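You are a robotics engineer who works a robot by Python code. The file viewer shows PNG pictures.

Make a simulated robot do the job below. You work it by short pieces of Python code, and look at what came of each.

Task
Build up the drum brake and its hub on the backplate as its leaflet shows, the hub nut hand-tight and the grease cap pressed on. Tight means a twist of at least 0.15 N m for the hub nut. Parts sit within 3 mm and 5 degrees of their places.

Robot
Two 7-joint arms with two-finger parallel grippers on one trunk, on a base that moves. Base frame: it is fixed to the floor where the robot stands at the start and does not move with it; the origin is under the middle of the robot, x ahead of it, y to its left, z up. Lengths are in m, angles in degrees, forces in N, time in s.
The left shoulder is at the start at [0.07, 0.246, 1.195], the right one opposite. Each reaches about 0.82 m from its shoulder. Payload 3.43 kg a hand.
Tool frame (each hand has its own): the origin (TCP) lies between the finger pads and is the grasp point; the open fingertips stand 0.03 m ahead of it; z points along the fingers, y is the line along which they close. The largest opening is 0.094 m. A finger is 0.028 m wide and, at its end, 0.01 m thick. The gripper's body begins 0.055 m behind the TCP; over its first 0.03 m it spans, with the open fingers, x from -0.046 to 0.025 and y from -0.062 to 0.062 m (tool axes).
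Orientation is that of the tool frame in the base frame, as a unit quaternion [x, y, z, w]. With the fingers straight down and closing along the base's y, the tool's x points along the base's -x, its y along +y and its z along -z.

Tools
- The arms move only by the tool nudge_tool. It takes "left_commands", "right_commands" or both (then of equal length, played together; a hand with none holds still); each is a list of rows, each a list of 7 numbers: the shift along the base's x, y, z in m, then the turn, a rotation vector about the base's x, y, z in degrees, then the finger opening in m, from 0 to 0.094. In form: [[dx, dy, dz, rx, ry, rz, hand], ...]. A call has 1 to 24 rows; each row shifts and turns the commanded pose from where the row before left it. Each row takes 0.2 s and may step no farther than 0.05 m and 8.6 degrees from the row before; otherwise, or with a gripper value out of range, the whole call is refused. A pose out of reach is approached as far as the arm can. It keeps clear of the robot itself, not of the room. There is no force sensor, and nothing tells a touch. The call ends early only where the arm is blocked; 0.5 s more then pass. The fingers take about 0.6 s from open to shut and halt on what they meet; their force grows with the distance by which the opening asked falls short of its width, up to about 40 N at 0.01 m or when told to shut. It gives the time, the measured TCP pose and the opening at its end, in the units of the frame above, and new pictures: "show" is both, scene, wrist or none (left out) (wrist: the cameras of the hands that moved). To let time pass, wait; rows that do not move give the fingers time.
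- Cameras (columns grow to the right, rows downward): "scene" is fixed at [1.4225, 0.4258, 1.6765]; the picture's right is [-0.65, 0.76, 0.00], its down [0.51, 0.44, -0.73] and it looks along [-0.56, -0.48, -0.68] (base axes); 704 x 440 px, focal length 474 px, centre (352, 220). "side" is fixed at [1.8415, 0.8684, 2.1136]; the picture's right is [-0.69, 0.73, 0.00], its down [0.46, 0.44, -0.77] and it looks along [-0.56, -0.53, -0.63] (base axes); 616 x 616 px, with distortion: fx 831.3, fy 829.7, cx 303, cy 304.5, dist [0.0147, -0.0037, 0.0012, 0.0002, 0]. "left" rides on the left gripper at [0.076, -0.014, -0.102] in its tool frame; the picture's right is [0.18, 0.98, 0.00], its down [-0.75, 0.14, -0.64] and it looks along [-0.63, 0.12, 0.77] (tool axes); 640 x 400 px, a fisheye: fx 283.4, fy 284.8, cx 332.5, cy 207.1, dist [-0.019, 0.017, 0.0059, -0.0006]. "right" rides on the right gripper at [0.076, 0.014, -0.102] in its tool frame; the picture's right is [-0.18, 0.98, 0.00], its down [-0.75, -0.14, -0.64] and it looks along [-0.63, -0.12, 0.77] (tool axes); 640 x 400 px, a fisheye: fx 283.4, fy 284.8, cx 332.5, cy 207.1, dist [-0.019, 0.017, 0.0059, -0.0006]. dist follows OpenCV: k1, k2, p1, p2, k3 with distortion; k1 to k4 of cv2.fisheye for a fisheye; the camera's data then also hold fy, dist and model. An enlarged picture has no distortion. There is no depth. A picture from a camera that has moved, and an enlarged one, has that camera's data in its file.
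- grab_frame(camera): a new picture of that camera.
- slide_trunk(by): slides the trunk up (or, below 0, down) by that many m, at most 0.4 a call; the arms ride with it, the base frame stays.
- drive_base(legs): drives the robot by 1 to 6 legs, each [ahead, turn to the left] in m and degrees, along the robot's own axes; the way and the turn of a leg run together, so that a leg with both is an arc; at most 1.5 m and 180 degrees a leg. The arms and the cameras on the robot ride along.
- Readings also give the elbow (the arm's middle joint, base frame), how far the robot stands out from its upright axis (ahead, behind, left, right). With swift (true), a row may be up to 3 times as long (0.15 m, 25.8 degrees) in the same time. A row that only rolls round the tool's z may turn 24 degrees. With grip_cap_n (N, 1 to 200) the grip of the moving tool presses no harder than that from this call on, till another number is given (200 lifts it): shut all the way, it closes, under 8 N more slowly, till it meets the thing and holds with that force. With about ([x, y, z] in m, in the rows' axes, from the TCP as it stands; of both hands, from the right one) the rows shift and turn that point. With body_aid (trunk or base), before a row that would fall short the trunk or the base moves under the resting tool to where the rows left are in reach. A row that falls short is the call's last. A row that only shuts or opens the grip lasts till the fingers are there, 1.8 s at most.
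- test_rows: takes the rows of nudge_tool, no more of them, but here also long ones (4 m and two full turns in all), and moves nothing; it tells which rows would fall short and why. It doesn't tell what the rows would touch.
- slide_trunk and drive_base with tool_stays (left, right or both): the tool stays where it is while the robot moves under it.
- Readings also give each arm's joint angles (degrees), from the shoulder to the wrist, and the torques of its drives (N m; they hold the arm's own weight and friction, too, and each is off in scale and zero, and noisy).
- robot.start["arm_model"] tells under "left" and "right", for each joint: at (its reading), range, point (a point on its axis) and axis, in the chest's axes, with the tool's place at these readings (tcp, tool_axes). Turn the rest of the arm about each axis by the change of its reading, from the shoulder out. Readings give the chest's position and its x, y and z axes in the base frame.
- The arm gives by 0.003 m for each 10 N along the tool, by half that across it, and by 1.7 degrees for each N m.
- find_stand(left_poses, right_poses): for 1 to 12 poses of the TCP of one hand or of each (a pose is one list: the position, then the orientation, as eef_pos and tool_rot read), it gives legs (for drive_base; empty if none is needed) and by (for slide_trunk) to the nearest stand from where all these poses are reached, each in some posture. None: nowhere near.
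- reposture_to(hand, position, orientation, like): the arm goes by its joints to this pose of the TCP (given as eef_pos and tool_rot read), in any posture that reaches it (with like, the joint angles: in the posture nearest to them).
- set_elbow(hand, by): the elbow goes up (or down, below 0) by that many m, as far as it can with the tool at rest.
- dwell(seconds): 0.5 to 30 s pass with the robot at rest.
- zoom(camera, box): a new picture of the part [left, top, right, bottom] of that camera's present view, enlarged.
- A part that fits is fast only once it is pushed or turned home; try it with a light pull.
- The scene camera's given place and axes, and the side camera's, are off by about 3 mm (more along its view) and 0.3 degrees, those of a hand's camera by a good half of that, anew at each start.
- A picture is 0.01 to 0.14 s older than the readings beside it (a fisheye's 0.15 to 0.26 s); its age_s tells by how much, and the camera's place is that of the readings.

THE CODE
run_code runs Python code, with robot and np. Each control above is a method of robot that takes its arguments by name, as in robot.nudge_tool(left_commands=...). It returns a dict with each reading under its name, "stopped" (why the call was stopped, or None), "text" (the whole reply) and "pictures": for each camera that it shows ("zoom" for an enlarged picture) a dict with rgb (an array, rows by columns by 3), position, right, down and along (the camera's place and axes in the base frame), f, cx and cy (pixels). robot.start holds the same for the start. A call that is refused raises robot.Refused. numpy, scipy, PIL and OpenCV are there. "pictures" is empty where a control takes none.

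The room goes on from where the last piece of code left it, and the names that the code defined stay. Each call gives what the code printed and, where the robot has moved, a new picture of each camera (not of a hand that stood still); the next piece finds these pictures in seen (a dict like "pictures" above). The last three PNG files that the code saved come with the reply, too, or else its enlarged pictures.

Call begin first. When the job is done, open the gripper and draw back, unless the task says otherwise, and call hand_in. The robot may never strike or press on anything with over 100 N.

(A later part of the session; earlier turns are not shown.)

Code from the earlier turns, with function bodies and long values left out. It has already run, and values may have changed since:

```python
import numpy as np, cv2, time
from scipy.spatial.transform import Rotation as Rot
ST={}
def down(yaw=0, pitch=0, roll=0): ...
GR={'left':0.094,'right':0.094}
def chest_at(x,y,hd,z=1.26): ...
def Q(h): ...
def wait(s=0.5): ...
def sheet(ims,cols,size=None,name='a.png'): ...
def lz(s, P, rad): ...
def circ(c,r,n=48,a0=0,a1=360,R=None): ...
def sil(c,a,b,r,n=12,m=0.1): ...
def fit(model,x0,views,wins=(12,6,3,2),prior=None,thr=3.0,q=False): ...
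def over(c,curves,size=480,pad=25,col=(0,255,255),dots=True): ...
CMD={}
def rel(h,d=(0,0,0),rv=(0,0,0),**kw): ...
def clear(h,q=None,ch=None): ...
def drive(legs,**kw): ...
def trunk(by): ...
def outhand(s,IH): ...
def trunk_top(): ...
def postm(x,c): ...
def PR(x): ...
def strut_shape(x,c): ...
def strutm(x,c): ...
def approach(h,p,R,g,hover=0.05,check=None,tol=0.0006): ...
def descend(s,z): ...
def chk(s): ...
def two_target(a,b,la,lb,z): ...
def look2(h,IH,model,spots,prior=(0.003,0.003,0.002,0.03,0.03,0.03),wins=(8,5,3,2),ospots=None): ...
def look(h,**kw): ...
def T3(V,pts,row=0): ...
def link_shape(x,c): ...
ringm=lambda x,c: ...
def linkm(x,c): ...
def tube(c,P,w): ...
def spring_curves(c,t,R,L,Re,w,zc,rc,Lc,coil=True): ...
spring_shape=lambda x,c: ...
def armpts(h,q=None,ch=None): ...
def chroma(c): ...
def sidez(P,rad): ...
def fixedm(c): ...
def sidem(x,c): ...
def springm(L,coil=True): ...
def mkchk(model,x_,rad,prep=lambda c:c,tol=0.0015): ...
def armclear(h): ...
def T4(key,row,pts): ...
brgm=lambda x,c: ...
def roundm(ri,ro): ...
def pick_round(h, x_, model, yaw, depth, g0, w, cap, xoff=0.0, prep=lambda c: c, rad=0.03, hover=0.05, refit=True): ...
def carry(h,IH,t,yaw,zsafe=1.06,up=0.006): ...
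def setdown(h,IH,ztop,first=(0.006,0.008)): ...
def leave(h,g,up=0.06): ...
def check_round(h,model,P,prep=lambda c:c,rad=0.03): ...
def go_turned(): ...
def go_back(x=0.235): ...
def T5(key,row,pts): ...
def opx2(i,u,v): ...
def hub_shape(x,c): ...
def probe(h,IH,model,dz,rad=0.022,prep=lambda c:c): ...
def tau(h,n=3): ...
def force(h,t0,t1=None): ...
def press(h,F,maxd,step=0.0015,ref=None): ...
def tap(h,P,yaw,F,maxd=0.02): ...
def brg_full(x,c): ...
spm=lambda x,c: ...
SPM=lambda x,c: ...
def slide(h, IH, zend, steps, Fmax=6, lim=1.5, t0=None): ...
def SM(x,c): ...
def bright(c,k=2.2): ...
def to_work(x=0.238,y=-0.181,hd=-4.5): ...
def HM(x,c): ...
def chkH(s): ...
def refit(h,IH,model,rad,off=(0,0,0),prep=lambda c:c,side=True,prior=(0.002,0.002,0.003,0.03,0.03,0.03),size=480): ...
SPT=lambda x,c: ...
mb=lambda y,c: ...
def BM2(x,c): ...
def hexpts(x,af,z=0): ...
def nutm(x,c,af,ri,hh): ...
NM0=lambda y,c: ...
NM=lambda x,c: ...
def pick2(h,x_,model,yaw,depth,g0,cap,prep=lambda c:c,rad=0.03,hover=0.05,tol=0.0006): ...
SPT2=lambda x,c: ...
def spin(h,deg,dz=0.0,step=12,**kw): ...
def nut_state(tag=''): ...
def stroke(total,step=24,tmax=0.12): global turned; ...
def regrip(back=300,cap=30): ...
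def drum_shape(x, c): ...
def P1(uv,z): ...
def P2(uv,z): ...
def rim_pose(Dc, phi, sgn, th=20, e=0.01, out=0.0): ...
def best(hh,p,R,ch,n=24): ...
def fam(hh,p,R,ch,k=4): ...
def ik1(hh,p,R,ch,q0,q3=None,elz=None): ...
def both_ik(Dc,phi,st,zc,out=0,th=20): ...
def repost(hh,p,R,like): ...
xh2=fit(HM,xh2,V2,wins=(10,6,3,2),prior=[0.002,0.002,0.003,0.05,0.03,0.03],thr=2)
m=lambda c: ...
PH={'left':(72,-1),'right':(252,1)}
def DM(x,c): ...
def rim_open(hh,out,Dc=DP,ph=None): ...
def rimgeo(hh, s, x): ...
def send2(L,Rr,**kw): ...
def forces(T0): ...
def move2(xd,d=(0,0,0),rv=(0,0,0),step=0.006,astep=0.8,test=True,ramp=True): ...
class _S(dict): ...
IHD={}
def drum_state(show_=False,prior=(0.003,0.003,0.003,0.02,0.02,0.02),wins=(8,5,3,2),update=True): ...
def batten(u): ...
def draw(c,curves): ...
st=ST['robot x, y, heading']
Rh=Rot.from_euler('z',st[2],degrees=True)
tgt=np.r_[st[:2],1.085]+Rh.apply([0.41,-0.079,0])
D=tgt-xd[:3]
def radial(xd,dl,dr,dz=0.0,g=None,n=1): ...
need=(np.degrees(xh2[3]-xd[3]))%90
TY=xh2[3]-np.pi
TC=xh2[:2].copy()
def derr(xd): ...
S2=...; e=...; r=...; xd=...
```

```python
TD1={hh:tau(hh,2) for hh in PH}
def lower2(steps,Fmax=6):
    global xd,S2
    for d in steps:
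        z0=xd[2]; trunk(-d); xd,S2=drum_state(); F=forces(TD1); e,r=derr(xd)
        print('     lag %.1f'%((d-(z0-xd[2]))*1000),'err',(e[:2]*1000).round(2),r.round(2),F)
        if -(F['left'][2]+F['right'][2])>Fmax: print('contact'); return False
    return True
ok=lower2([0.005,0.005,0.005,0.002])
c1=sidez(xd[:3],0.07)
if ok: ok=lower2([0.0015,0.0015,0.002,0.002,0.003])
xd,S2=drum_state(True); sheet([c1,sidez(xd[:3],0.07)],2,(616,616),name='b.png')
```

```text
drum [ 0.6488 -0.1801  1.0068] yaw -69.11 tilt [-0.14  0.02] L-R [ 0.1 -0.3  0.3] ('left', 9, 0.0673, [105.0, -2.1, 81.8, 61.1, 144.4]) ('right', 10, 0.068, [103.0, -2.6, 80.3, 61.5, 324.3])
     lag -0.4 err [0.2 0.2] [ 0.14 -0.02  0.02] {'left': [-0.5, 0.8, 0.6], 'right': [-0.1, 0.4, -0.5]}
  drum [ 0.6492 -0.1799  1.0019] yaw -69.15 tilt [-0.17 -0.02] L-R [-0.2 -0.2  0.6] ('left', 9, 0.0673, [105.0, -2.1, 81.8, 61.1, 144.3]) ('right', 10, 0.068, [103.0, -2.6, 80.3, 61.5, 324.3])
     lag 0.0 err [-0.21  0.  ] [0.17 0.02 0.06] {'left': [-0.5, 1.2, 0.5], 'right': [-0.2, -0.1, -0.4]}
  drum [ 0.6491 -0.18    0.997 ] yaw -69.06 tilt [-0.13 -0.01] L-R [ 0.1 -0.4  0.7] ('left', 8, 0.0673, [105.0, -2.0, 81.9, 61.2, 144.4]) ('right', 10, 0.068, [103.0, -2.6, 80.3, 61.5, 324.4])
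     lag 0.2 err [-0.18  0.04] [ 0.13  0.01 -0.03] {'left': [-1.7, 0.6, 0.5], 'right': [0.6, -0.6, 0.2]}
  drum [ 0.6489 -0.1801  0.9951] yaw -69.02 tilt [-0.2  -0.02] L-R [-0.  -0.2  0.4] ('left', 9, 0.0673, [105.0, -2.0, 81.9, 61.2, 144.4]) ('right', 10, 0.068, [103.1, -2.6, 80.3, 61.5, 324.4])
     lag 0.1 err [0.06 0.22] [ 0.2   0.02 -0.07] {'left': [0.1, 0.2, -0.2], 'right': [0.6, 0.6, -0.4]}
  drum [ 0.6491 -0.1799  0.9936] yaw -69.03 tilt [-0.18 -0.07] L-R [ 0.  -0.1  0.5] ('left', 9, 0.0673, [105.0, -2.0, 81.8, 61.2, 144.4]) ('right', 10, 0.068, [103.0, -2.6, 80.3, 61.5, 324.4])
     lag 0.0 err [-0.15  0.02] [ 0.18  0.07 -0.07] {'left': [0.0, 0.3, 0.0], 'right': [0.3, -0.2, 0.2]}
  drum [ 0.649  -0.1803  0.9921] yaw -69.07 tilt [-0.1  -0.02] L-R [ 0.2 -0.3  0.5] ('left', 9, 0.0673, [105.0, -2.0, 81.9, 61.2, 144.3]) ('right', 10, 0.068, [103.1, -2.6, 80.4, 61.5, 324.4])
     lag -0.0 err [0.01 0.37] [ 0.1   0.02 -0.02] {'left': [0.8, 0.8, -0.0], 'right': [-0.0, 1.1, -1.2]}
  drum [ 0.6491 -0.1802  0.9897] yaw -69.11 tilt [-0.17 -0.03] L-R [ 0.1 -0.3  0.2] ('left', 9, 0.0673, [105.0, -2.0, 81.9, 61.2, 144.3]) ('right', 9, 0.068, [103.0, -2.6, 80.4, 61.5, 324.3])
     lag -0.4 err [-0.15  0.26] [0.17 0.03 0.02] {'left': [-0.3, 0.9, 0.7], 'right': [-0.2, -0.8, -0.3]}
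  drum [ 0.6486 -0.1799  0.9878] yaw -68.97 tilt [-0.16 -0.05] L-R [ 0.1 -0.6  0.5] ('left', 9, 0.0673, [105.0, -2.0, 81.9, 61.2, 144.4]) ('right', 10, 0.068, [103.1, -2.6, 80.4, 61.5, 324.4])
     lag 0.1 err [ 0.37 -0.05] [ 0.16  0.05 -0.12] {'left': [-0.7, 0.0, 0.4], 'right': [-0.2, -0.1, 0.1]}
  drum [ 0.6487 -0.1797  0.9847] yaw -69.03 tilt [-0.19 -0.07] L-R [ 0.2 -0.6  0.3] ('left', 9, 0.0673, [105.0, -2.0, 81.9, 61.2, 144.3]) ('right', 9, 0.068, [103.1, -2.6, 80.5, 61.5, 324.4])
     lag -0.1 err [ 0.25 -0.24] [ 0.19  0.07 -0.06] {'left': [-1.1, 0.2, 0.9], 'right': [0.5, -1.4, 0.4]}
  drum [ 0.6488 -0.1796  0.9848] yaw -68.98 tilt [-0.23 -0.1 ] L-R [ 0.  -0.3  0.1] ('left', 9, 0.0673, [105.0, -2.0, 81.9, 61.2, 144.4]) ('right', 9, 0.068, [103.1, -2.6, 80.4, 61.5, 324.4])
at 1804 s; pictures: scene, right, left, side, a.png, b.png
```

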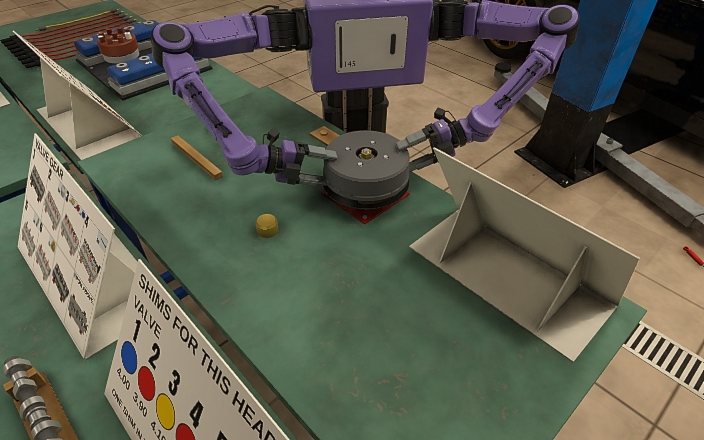

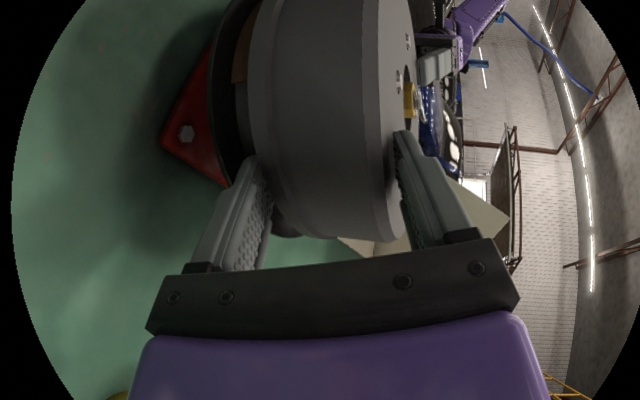

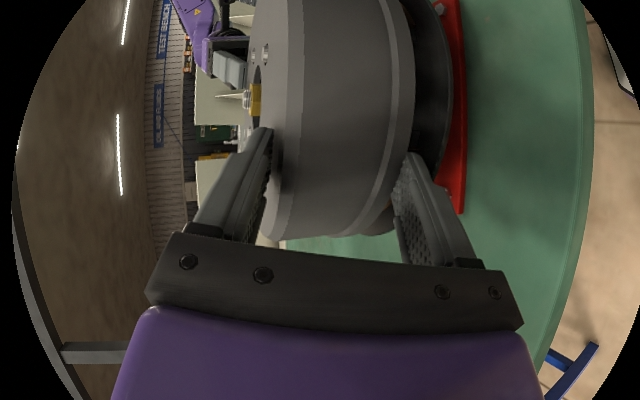

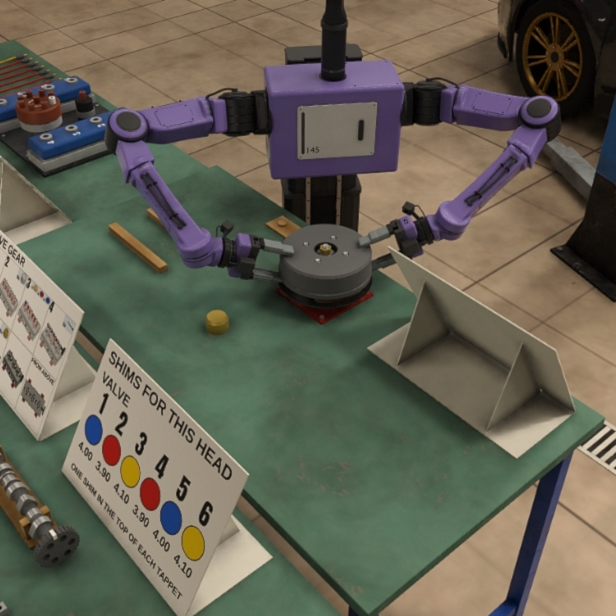

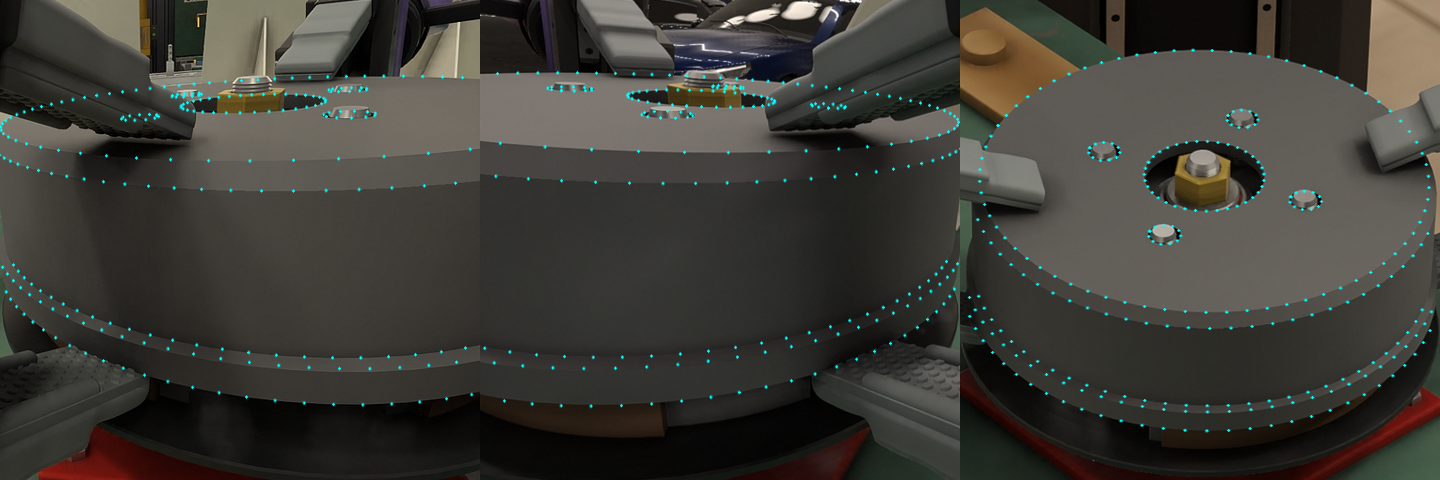

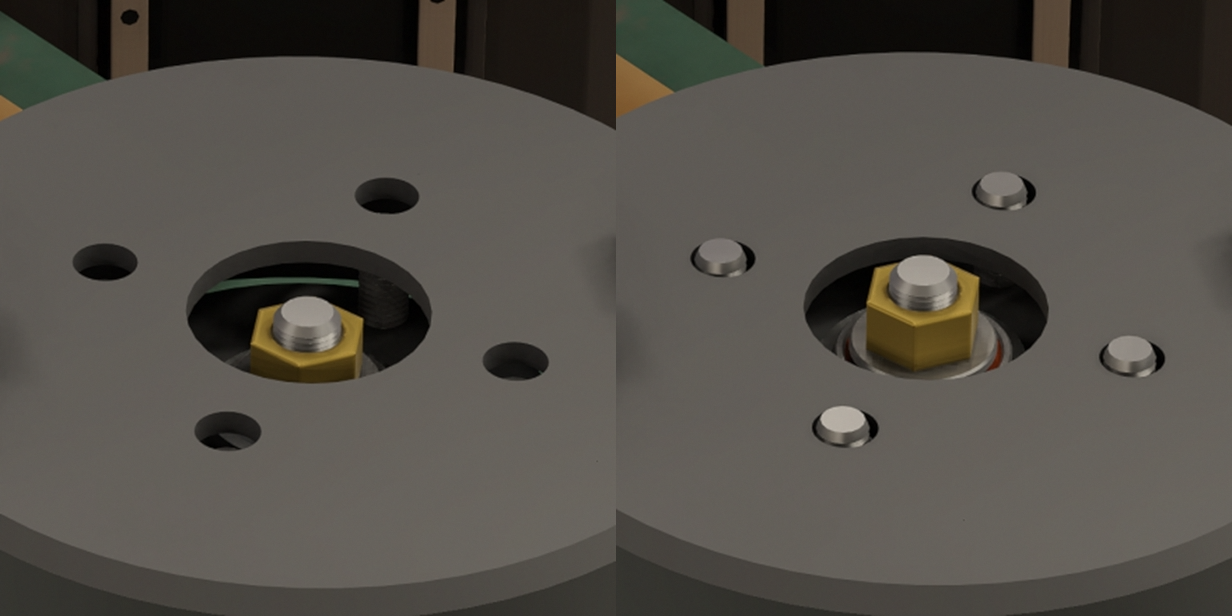

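```python
ok=lower2([0.004,0.003])
def rel_offset():
    ims=[]; A=[]; b=[]
    views=[sidez(xd[:3]+[0,0,0.004],0.068)]+[lz(S2[hh],xd[:3]+[0,0,0.004],0.062) for hh in PH]
    for c in views:
        hole=lambda y,c:[circ([y[0],y[1],xd[2]],0.02785,48)]+[circ([y[0]+0.05018*np.cos(y[2]+i*np.pi/2),y[1]+0.05018*np.sin(y[2]+i*np.pi/2),xd[2]],0.0073,16) for i in range(4)]
        def stud(y,c):
            o=[]
            for i in range(4):
                p=np.array([y[0]+0.0502*np.cos(y[2]+i*np.pi/2),y[1]+0.0502*np.sin(y[2]+i*np.pi/2)]); o+=sil(c,np.r_[p,xd[2]+0.002],np.r_[p,0.9850],0.0059,n=8)
            return o
        y1=fit(hole,np.r_[xd[:2],xd[3]],[c],wins=(5,3,2),prior=[0.0005,0.0005,0.01],thr=1.5,q=True); y2=fit(stud,np.r_[TC,TY],[c],wins=(5,3,2),prior=[0.0005,0.0005,0.01],thr=1.5,q=True)
        v=xd[:2]-np.array(c['position'])[:2]; v/=np.linalg.norm(v); n=np.array([v[1],-v[0]]); A.append(n); b.append(n@(y2[:2]-y1[:2])); print('   view',n.round(2),'hub - drum %.2f'%(b[-1]*1000),'yaw %.2f'%np.degrees(y2[2]-y1[2]))
        ims.append(over(c,hole(y1,c)+stud(y2,c),520,pad=20))
    d=np.linalg.lstsq(np.array(A),np.array(b),rcond=None)[0]; print('  hub - drum',(d*1000).round(2)); sheet(ims,3,(520,520),name='b.png'); return d
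d=rel_offset()
```

```text
drum [ 0.6488 -0.1798  0.9807] yaw -69.08 tilt [-0.14 -0.03] L-R [ 0.4 -0.3 -0.1] ('left', 8, 0.0673, [105.0, -2.0, 81.9, 61.2, 144.3]) ('right', 9, 0.0678, [103.1, -2.5, 80.5, 61.5, 324.2])
     lag -0.1 err [ 0.19 -0.1 ] [ 0.14  0.03 -0.01] {'left': [-0.0, 0.8, 1.0], 'right': [-0.4, 0.1, -0.8]}
  drum [ 0.6486 -0.18    0.978 ] yaw -69.07 tilt [-0.23 -0.14] L-R [ 0.5 -0.5 -0.2] ('left', 9, 0.0673, [105.1, -2.0, 81.9, 61.2, 144.3]) ('right', 9, 0.0678, [103.0, -2.5, 80.5, 61.4, 324.4])
     lag 0.3 err [0.36 0.08] [ 0.23  0.14 -0.02] {'left': [-0.6, 0.8, 0.2], 'right': [0.5, 0.1, -0.4]}
   view [-0.66  0.75] hub - drum -0.32 yaw 0.07
   view [-0.28 -0.96] hub - drum 0.26 yaw 0.10
   view [0.83 0.56] hub - drum 0.16 yaw 0.13
  hub - drum [ 0.28 -0.26]
at 1808 s; pictures: scene, right, left, side, b.png
```

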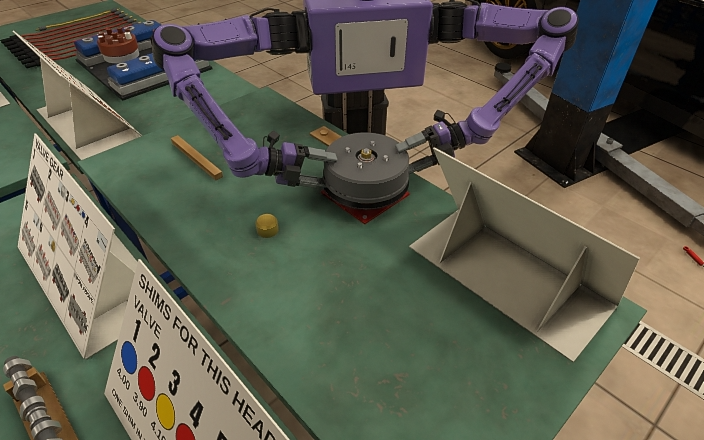

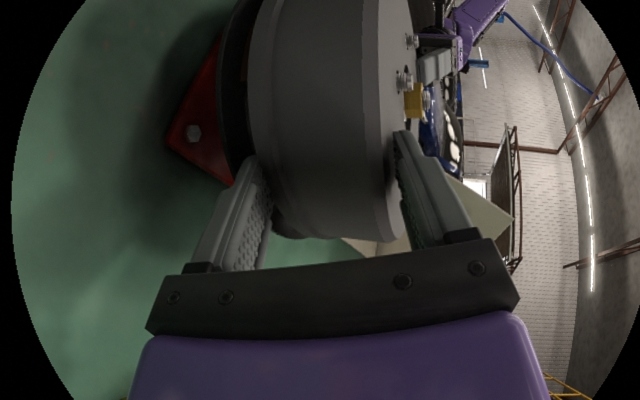

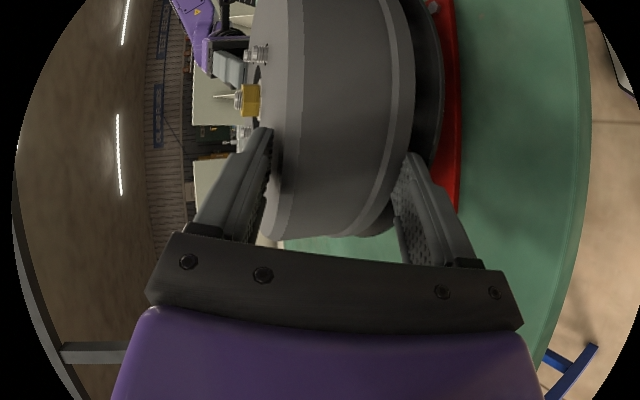

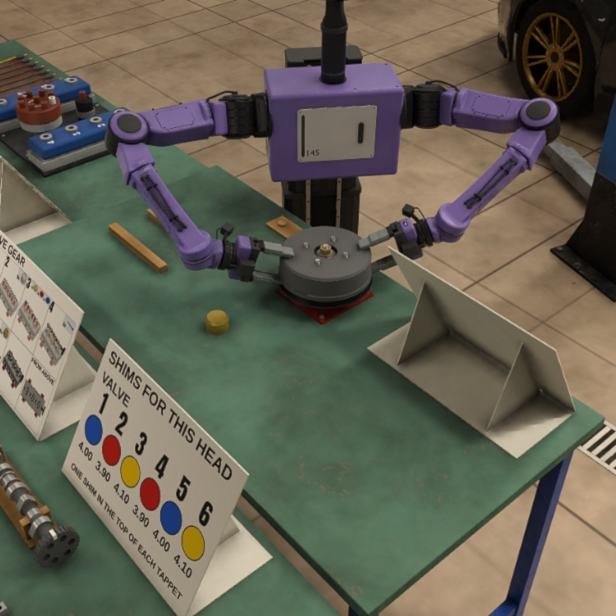

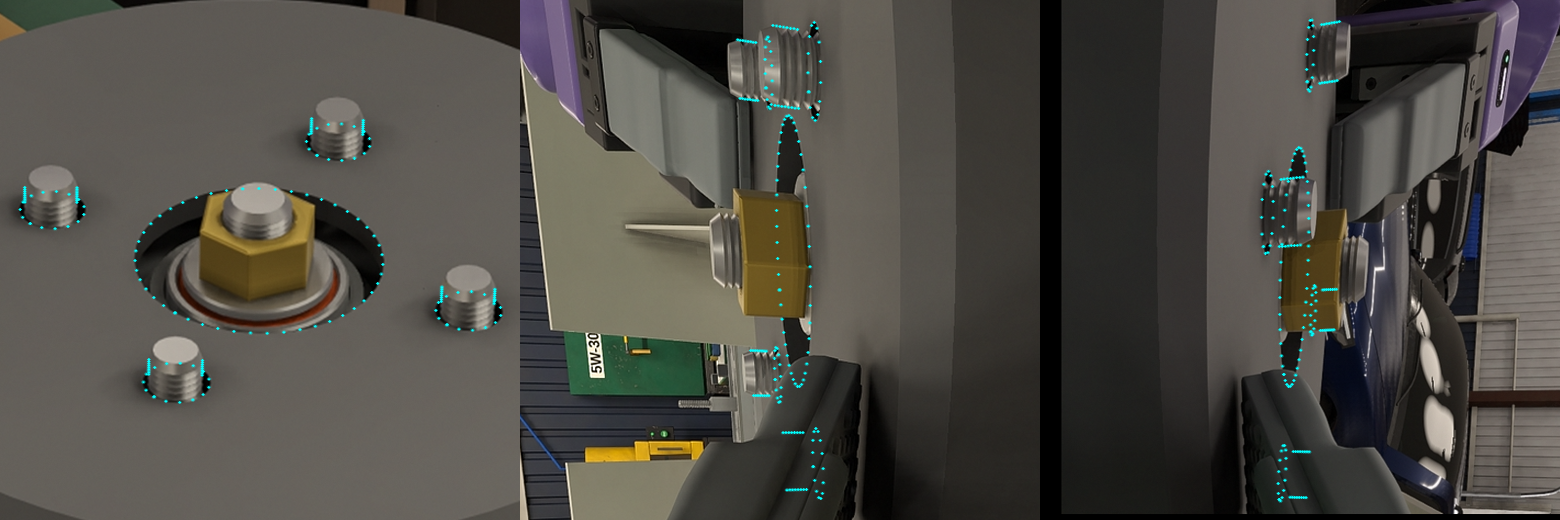

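```python
z6=[0,0,0,0,0,0]
send2([z6+[0.0715]]*3,[z6+[0.0715]]*3); wait(0.5); xd,S2=drum_state(); print(forces(TD1), derr(xd))
ok=lower2([0.0012,0.001,0.001,0.001],Fmax=4)
d=rel_offset()
```

```text
drum [ 0.6483 -0.1794  0.9741] yaw -69.20 tilt [-1.29  0.61] L-R [ 0.2 -0.1  0.1] ('left', 8, 0.0733, [105.7, -2.2, 79.4, 66.2, 145.3]) ('right', 9, 0.0736, [103.5, -2.4, 78.3, 66.7, 323.1])
{'left': [2.3, 1.5, -4.1], 'right': [2.3, 0.1, -4.0]} (array([ 0.0007, -0.0005,  0.    ]), array([ 1.2912, -0.6115,  0.1127]))
  drum [ 0.6481 -0.1796  0.974 ] yaw -69.20 tilt [-1.14  0.51] L-R [ 0.1 -0.2  0.1] ('left', 9, 0.0731, [105.7, -2.2, 79.5, 66.1, 145.2]) ('right', 9, 0.073, [103.5, -2.3, 78.5, 66.2, 323.1])
     lag 1.1 err [ 0.81 -0.32] [ 1.14 -0.51  0.11] {'left': [2.4, 1.4, -6.9], 'right': [0.9, -0.4, -7.5]}
contact
   view [-0.66  0.75] hub - drum -0.05 yaw 0.46
   view [-0.27 -0.96] hub - drum -0.04 yaw 0.59
   view [0.83 0.55] hub - drum 0.67 yaw -0.04
  hub - drum [0.47 0.15]
at 1813 s; pictures: scene, right, left, side, b.png
```

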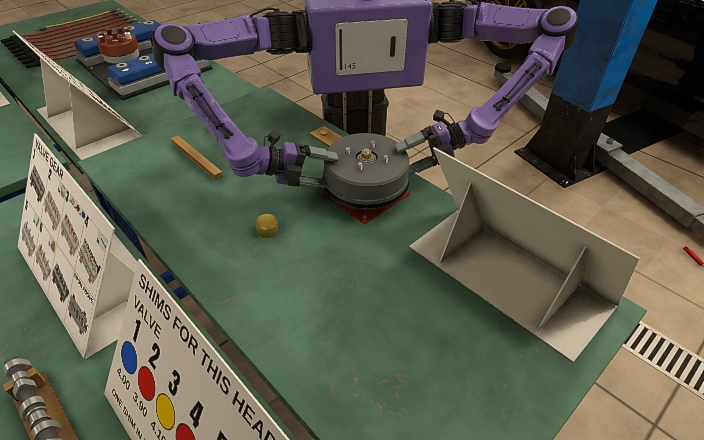

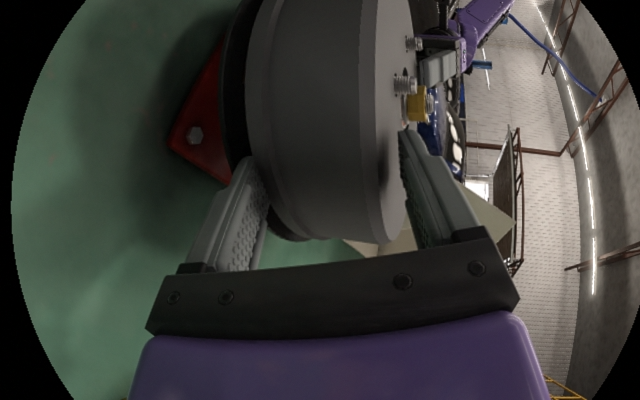

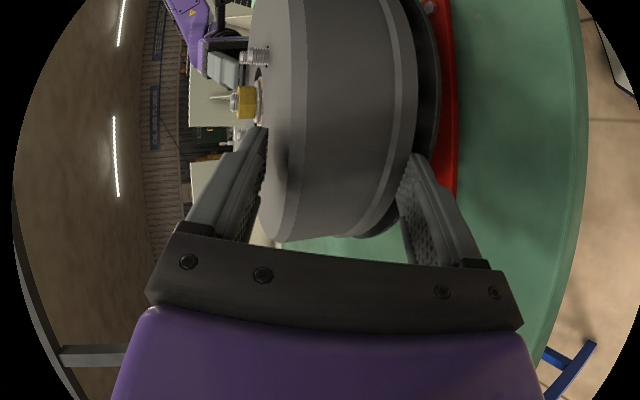

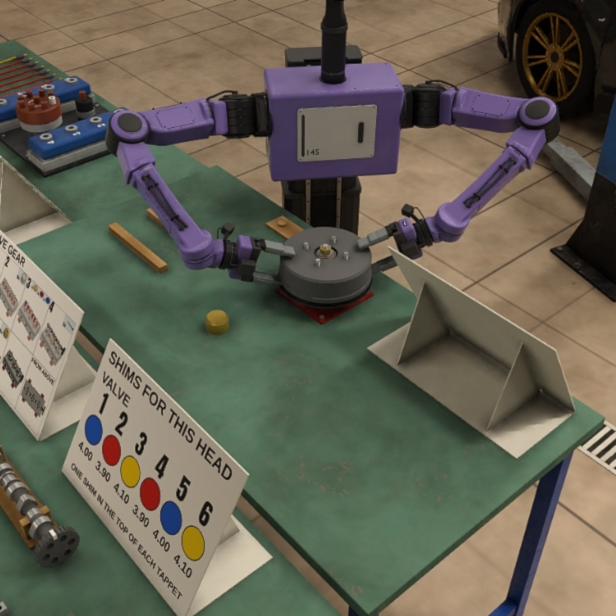

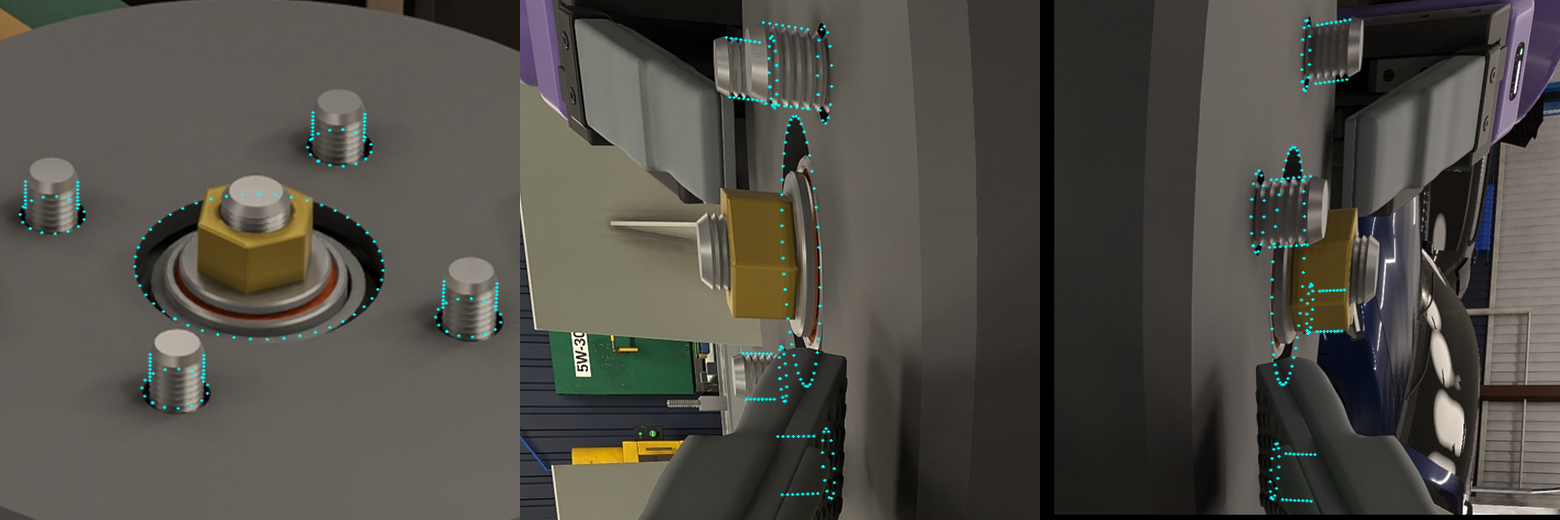

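```python
trunk(0.0015); xd,S2=drum_state(); print(forces(TD1))
radial(xd,0.0015,0.0035,n=2); xd,S2=drum_state(); print(forces(TD1),derr(xd))
for i in range(4):
    rr=[rimgeo(hh,S2[hh],outhand(S2[hh],IHD[hh]))[0] for hh in PH]
    if max(rr)>108.6: break
    b=np.clip((rr[0]-rr[1])/2000,-0.0008,0.0008); radial(xd,0.0017-b,0.0017+b,n=2); xd,S2=drum_state(True); print(forces(TD1),derr(xd))
```

```text
drum [ 0.6483 -0.1795  0.9741] yaw -69.26 tilt [-1.22  0.56] L-R [ 0.2 -0.2  0.1] ('left', 9, 0.0732, [105.6, -2.1, 79.4, 66.2, 145.2]) ('right', 9, 0.0736, [103.5, -2.4, 78.3, 66.7, 323.1])
{'left': [1.5, 1.7, -4.3], 'right': [1.3, -0.7, -3.7]}
  drum [ 0.6483 -0.1795  0.9741] yaw -69.21 tilt [-1.22  0.6 ] L-R [ 0.3 -0.3  0.3] ('left', 9, 0.073, [105.7, -2.1, 79.7, 66.1, 145.2]) ('right', 9, 0.0731, [103.5, -2.2, 79.2, 66.7, 323.1])
{'left': [-1.0, 5.3, -4.5], 'right': [8.1, -6.4, -4.0]} (array([ 0.0006, -0.0004,  0.    ]), array([ 1.2199, -0.5978,  0.1149]))
  drum [ 0.6502 -0.1816  0.9734] yaw -68.05 tilt [-2.57 -0.28] L-R [-0.9  1.9  3.9] ('left', 8, 0.0716, [107.8, 0.9, 80.8, 67.1, 144.3]) ('right', 10, 0.0739, [104.0, -2.5, 80.2, 67.5, 324.9])
{'left': [-1.7, 3.7, -16.8], 'right': [4.2, -2.6, -1.5]} (array([-0.0013,  0.0017,  0.    ]), array([ 2.5715,  0.2822, -1.041 ]))
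Traceback (most recent call last):
  File "code179", line 6, in <module>
    b=np.clip((rr[0]-rr[1])/2000,-0.0008,0.0008); radial(xd,0.0017-b,0.0017+b,n=2); xd,S2=drum_state(True); print(forces(TD1),derr(xd))
                                                                                          ~~~~~~~~~~^^^^^^
  File "code172", line 13, in drum_state
    x=fit(DM,x0,V,wins=(6,3,2),prior=list(prior),thr=1.5,q=True)
ValueError: operands could not be broadcast together with shapes (150,2) (276,2)
at 1822 s; pictures: scene, right, side
```

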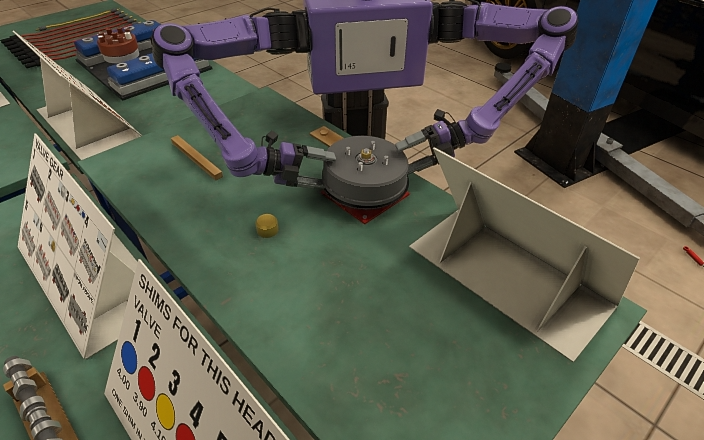

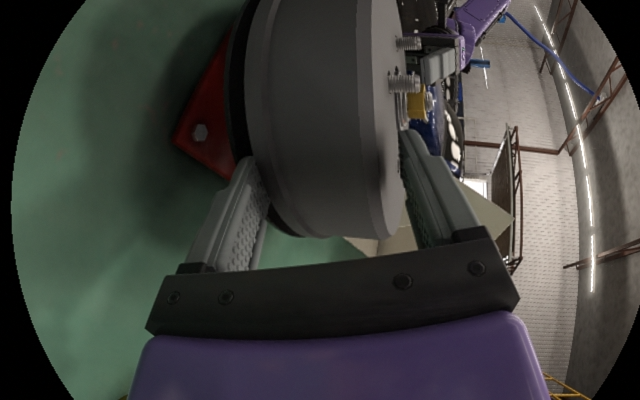

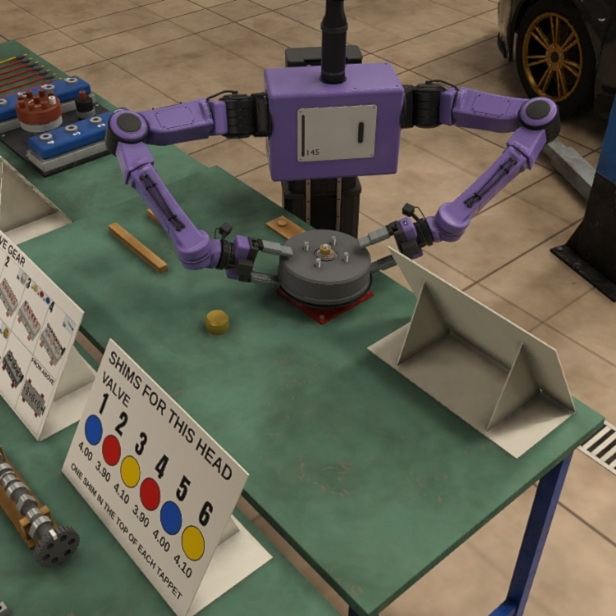

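```python
def DMs(x,c):
    R=PR(x); f=lambda v:x[:3]+R.apply(v); cp=np.array(c['position'])-np.r_[TC,0.97]; az=np.degrees(np.arctan2(cp[1],cp[0])-x[3]); dist=np.hypot(cp[0],cp[1])
    def A(r,z,half,n=30): 
        a=np.radians(az+np.linspace(-half,half,n)); return x[:3]+R.apply(np.c_[r*np.cos(a),r*np.sin(a),np.full(n,z)])
    out=[circ(x[:3],0.02785,36,R=R),circ(x[:3],0.10438,72,R=R)]+[circ(f([0.05018*np.cos(i*np.pi/2),0.05018*np.sin(i*np.pi/2),0]),0.0073,12,R=R) for i in range(4)]
    if dist>0.14:
        hf=np.degrees(np.arccos(0.113/dist))*0.85; out+=[A(0.10825,-0.0061,hf),A(0.11267,-0.0503,hf),A(0.10825,-0.0503,hf),A(0.11267,-0.0613,hf)]
    return out
def drum_now(x0,hands=True):
    S2={hh:look(hh,q=True) for hh in PH} if hands else {}; cs=sidez(np.r_[TC,0.95],0.13)
    x=fit(DMs,x0,[cs],wins=(10,6,3,2),prior=[0.002,0.002,0.003,0.02,0.04,0.04],thr=1.5,q=True)
    V=[lz(S2[hh],S2[hh]['p']+S2[hh]['R'].apply([0,0,0.035]),0.075) for hh in S2]+[cs]
    x=fit(DMs,x,V,wins=(14,8,4,2),prior=[0.002,0.002,0.003,0.02,0.04,0.04],thr=1.5,q=True)
    print('  drum off',((x[:3]-np.r_[TC,0.9671])*1000).round(2),'yaw %.2f'%np.degrees(x[3]),'tilt',np.degrees(x[4:]).round(2),*[(hh,S2[hh]['g'],rimgeo(hh,S2[hh],x).tolist()) for hh in S2])
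    if hands: sheet([np.rot90(over(V[0],DMs(x,V[0]),480,pad=0),-1),np.rot90(over(V[1],DMs(x,V[1]),480,pad=0),1),over(V[2],DMs(x,V[2]),480,pad=10)],3,(480,480))
    return x,S2
xd,S2=drum_now(np.r_[TC,0.970,TY,0,0]); print(forces(TD1))
im=[lz(S2[hh],S2[hh]['p']+S2[hh]['R'].apply([0,-PH[hh][1]*0.036,0.025]),0.025) for hh in PH]
sheet([np.rot90(im[0]['rgb'],-1),np.rot90(im[1]['rgb'],1),sidez(xd[:3],0.065)],3,(520,520),name='b.png')
```

```text
drum off [-0.37 -0.47  1.17] yaw -69.79 tilt [-2.   -2.17] ('left', 0.0716, [108.9, 11.4, 81.0, 77.4, 145.6]) ('right', 0.0735, [104.7, -1.9, 83.3, 68.4, 323.4])
{'left': [-2.8, 5.8, -19.0], 'right': [7.6, -4.4, -4.2]}
at 1823 s; pictures: scene, side, a.png, b.png
```

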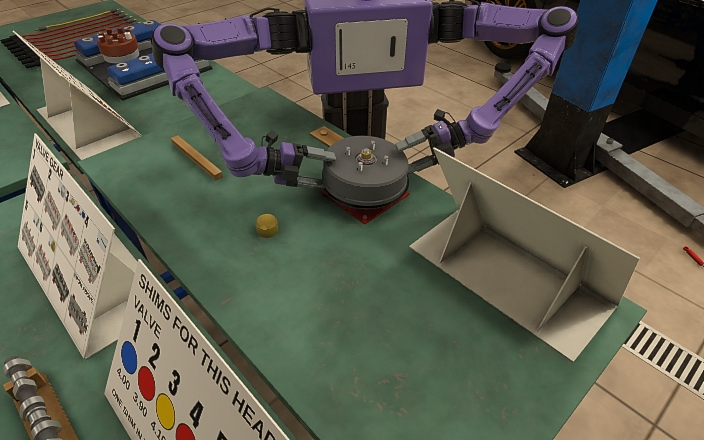

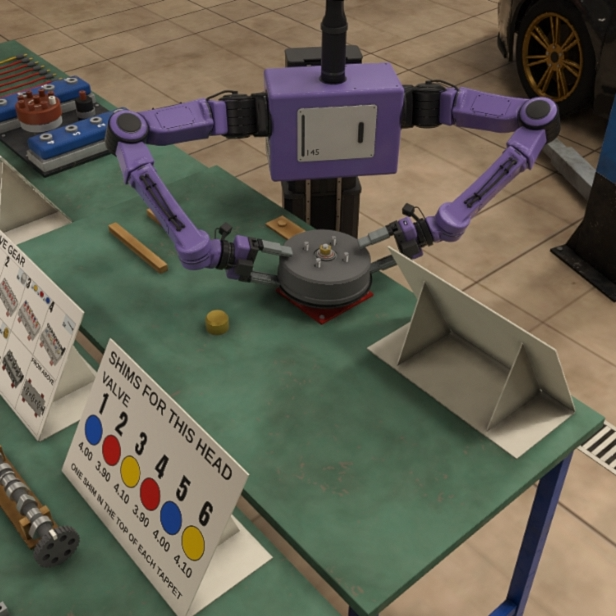

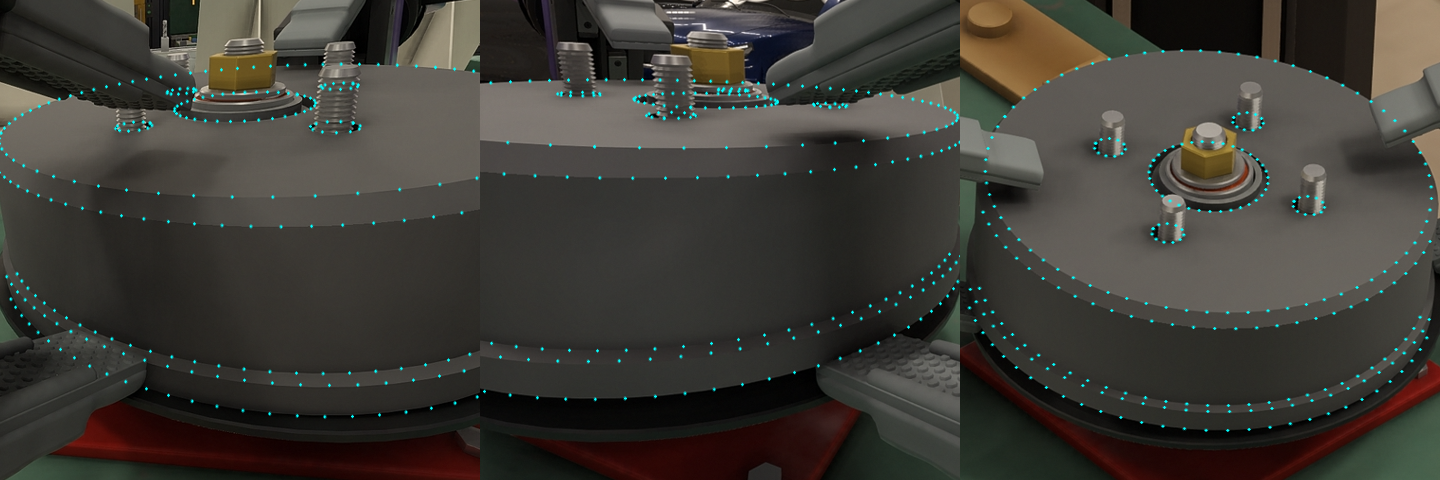

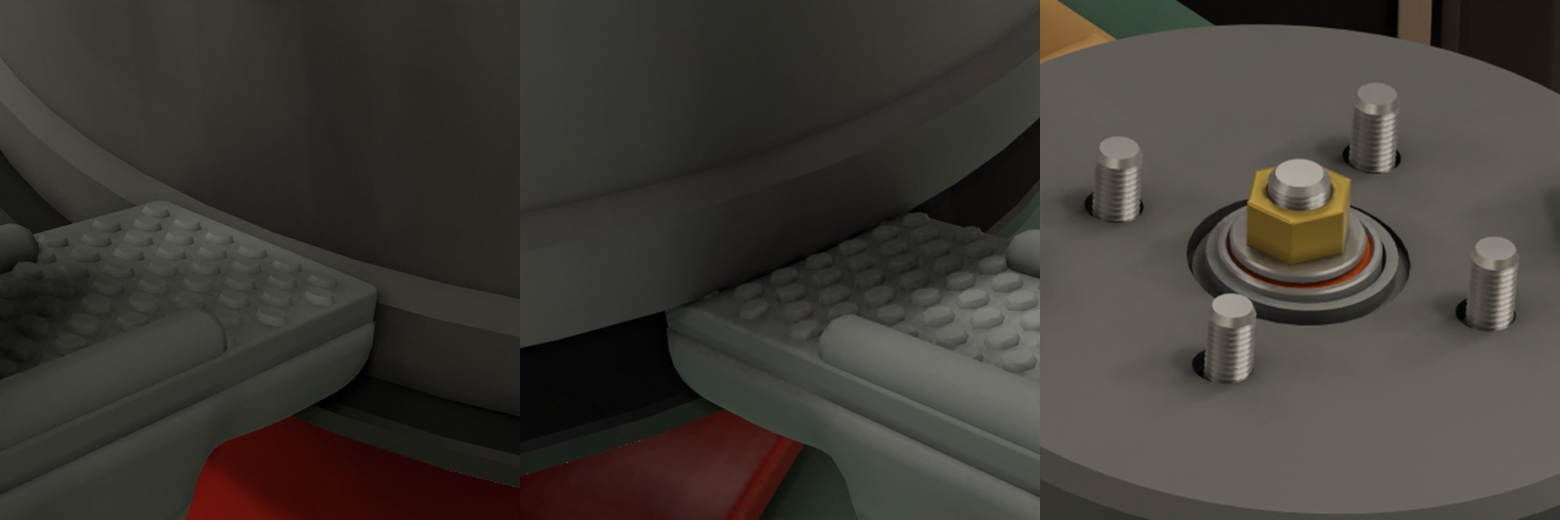

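```python
u={hh:(lambda v:v/np.linalg.norm(v))((S2[hh]['p']-xd[:3])*[1,1,0]) for hh in PH}
rel('left',u['left']*0.012+[0,0,0.002],step=0.004,q=True)
xd,S2=drum_now(xd); print(forces(TD1))
for i in range(6):
    rel('right',u['right']*0.002+[0,0,-0.001],q=True); xd,S2=drum_now(xd); print(forces(TD1))
    if np.abs(np.degrees(xd[4:])).max()<0.8: break
```

```text
drum off [-0.33 -0.45  1.21] yaw -69.82 tilt [-1.98 -2.15] ('left', 0.0716, [121.0, 14.7, 93.1, 80.6, 145.6]) ('right', 0.0737, [104.9, -2.0, 83.4, 68.5, 323.4])
{'left': [-2.1, 5.5, -20.0], 'right': [7.3, -5.4, -3.5]}
  drum off [-0.36 -0.39  0.81] yaw -69.57 tilt [-1.83 -2.06] ('left', 0.0716, [121.1, 14.9, 93.4, 80.9, 145.9]) ('right', 0.0726, [106.2, -1.4, 84.8, 68.0, 323.4])
{'left': [-2.8, 5.6, -19.5], 'right': [8.0, -5.9, -9.8]}
  drum off [-0.41 -0.48  0.71] yaw -69.56 tilt [-1.79 -2.03] ('left', 0.0716, [121.5, 14.8, 93.9, 80.9, 145.7]) ('right', 0.0723, [106.2, -1.3, 85.4, 67.9, 323.4])
{'left': [-2.3, 5.5, -20.2], 'right': [10.6, -7.9, -10.5]}
  drum off [ 1.16 -1.89 -0.29] yaw -69.65 tilt [-0.01 -0.04] ('left', 0.0716, [120.6, 10.5, 96.1, 77.7, 146.0]) ('right', 0.0716, [110.3, 5.2, 86.1, 72.6, 323.5])
{'left': [-2.1, 5.5, -20.0], 'right': [6.6, -3.9, -16.2]}
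at 1833 s; pictures: scene, right, left, side, a.png
```

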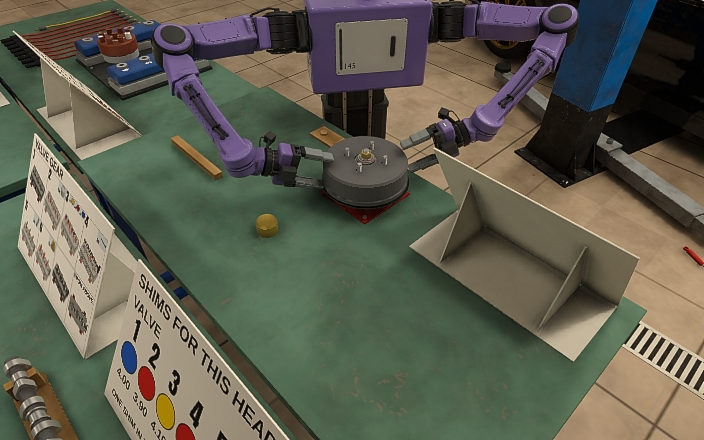

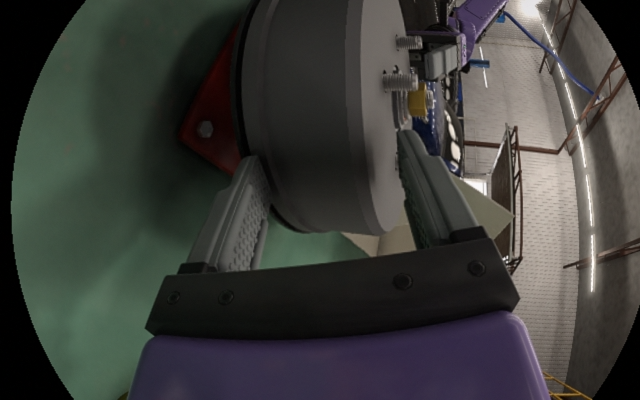

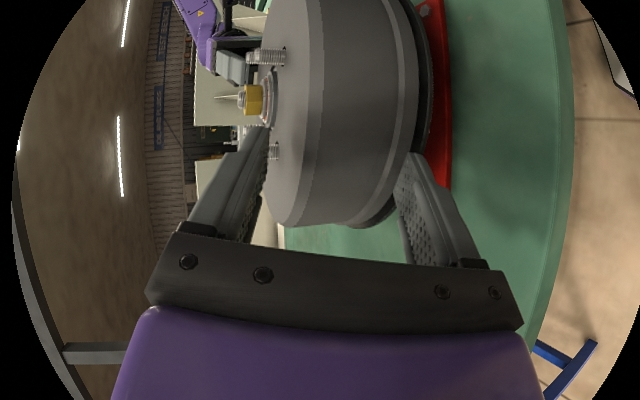

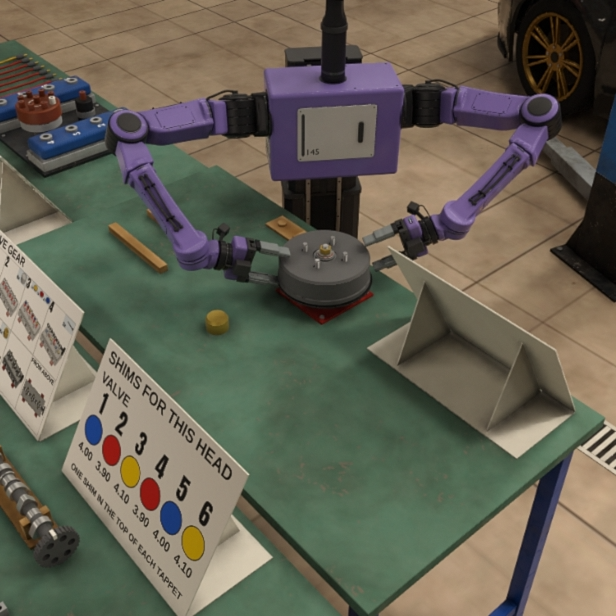

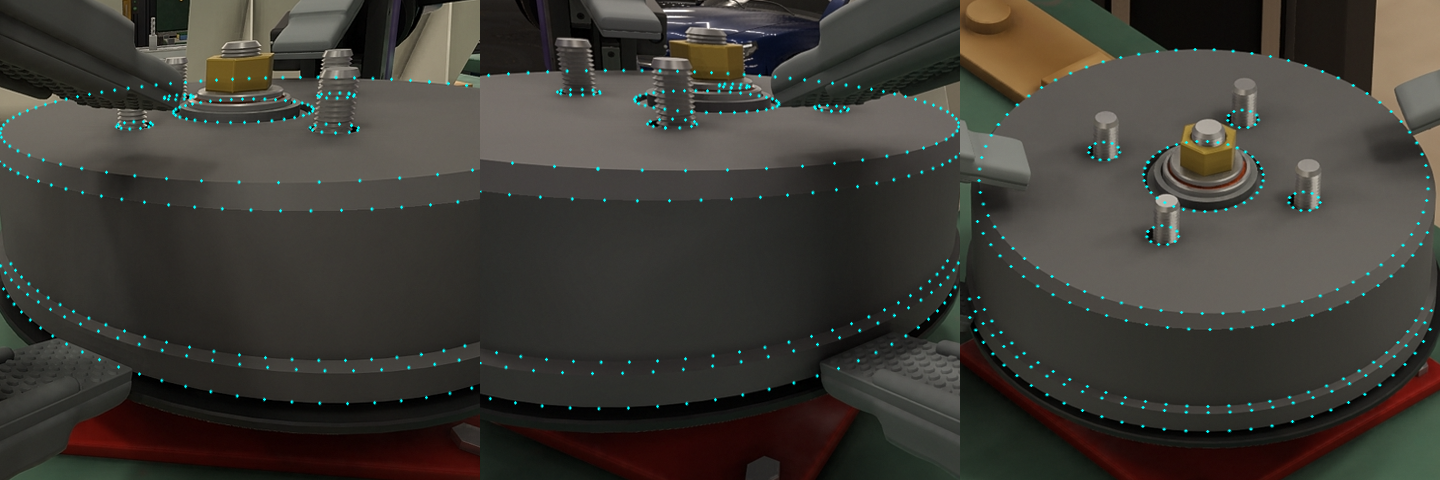

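```python
rel('right',u['right']*0.010,step=0.003,q=True); rel('right',u['right']*0.02+[0,0,0.004],step=0.006,q=True); rel('left',u['left']*0.015+[0,0,0.002],step=0.005,q=True)
xd,S2=drum_now(xd)
trunk_top(); print(clear('left'))
for hh in PH:
    look(hh,q=True); rel(hh,[0,0,0.10],step=0.025,g=0.094)
st=ST['robot x, y, heading']; Rh=Rot.from_euler('z',st[2],degrees=True); ch=chest_at(*st,z=ST['chest position'][2])
pL=np.r_[st[:2],1.22]+Rh.apply([0.38,0.30,0]); RLft=down(st[2]-60); q,e=ik1('left',pL,RLft,ch,np.array([140,60,50,110,-20,-120,20.]),elz=1.33); print(pL,q.round(),e,clear('left',q,ch))
pR=np.r_[st[:2],1.16]+Rh.apply([0.42,-0.27,0]); RR_=down(st[2]+50); q2,e=ik1('right',pR,RR_,ch,np.array([130,60,55,110,-35,-110,20.]),elz=1.33); print(pR,q2.round(),e)
```

```text
drum off [ 1.2  -1.88 -0.3 ] yaw -69.64 tilt [ 0.01 -0.02] ('left', 0.0716, [135.8, 12.7, 111.3, 79.9, 145.9]) ('right', 0.0716, [141.9, 9.9, 117.6, 77.3, 323.9])
[0.585 0.279 0.174]
left pos [ 0.525  -0.0973  1.164 ] ypr [ 53.66  -0.05 -69.88] err [-0.2 -1.2 -2.5] g 0.0941 q [131  63  40 126  11 -36   4] el [ 0.07 -0.    1.34]
right pos [ 0.7768 -0.2755  1.1636] ypr [53.88  0.09 70.22] err [-1.1 -0.3  0.3] g 0.0937 q [130  80  41 109   8 -76  19] el [ 0.82 -0.7   1.29]
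[0.3339 0.0134 1.22  ] [ 140.   74.   63.  122.  -22. -127.   32.] 5.487579232035973e-05 [0.592 0.455 0.356]
[ 0.7997 -0.3175  1.16  ] [ 126.   67.   66.  119.  -37. -112.   35.] 2.7079461569703658e-05
at 1845 s; pictures: scene, right, left, side
```

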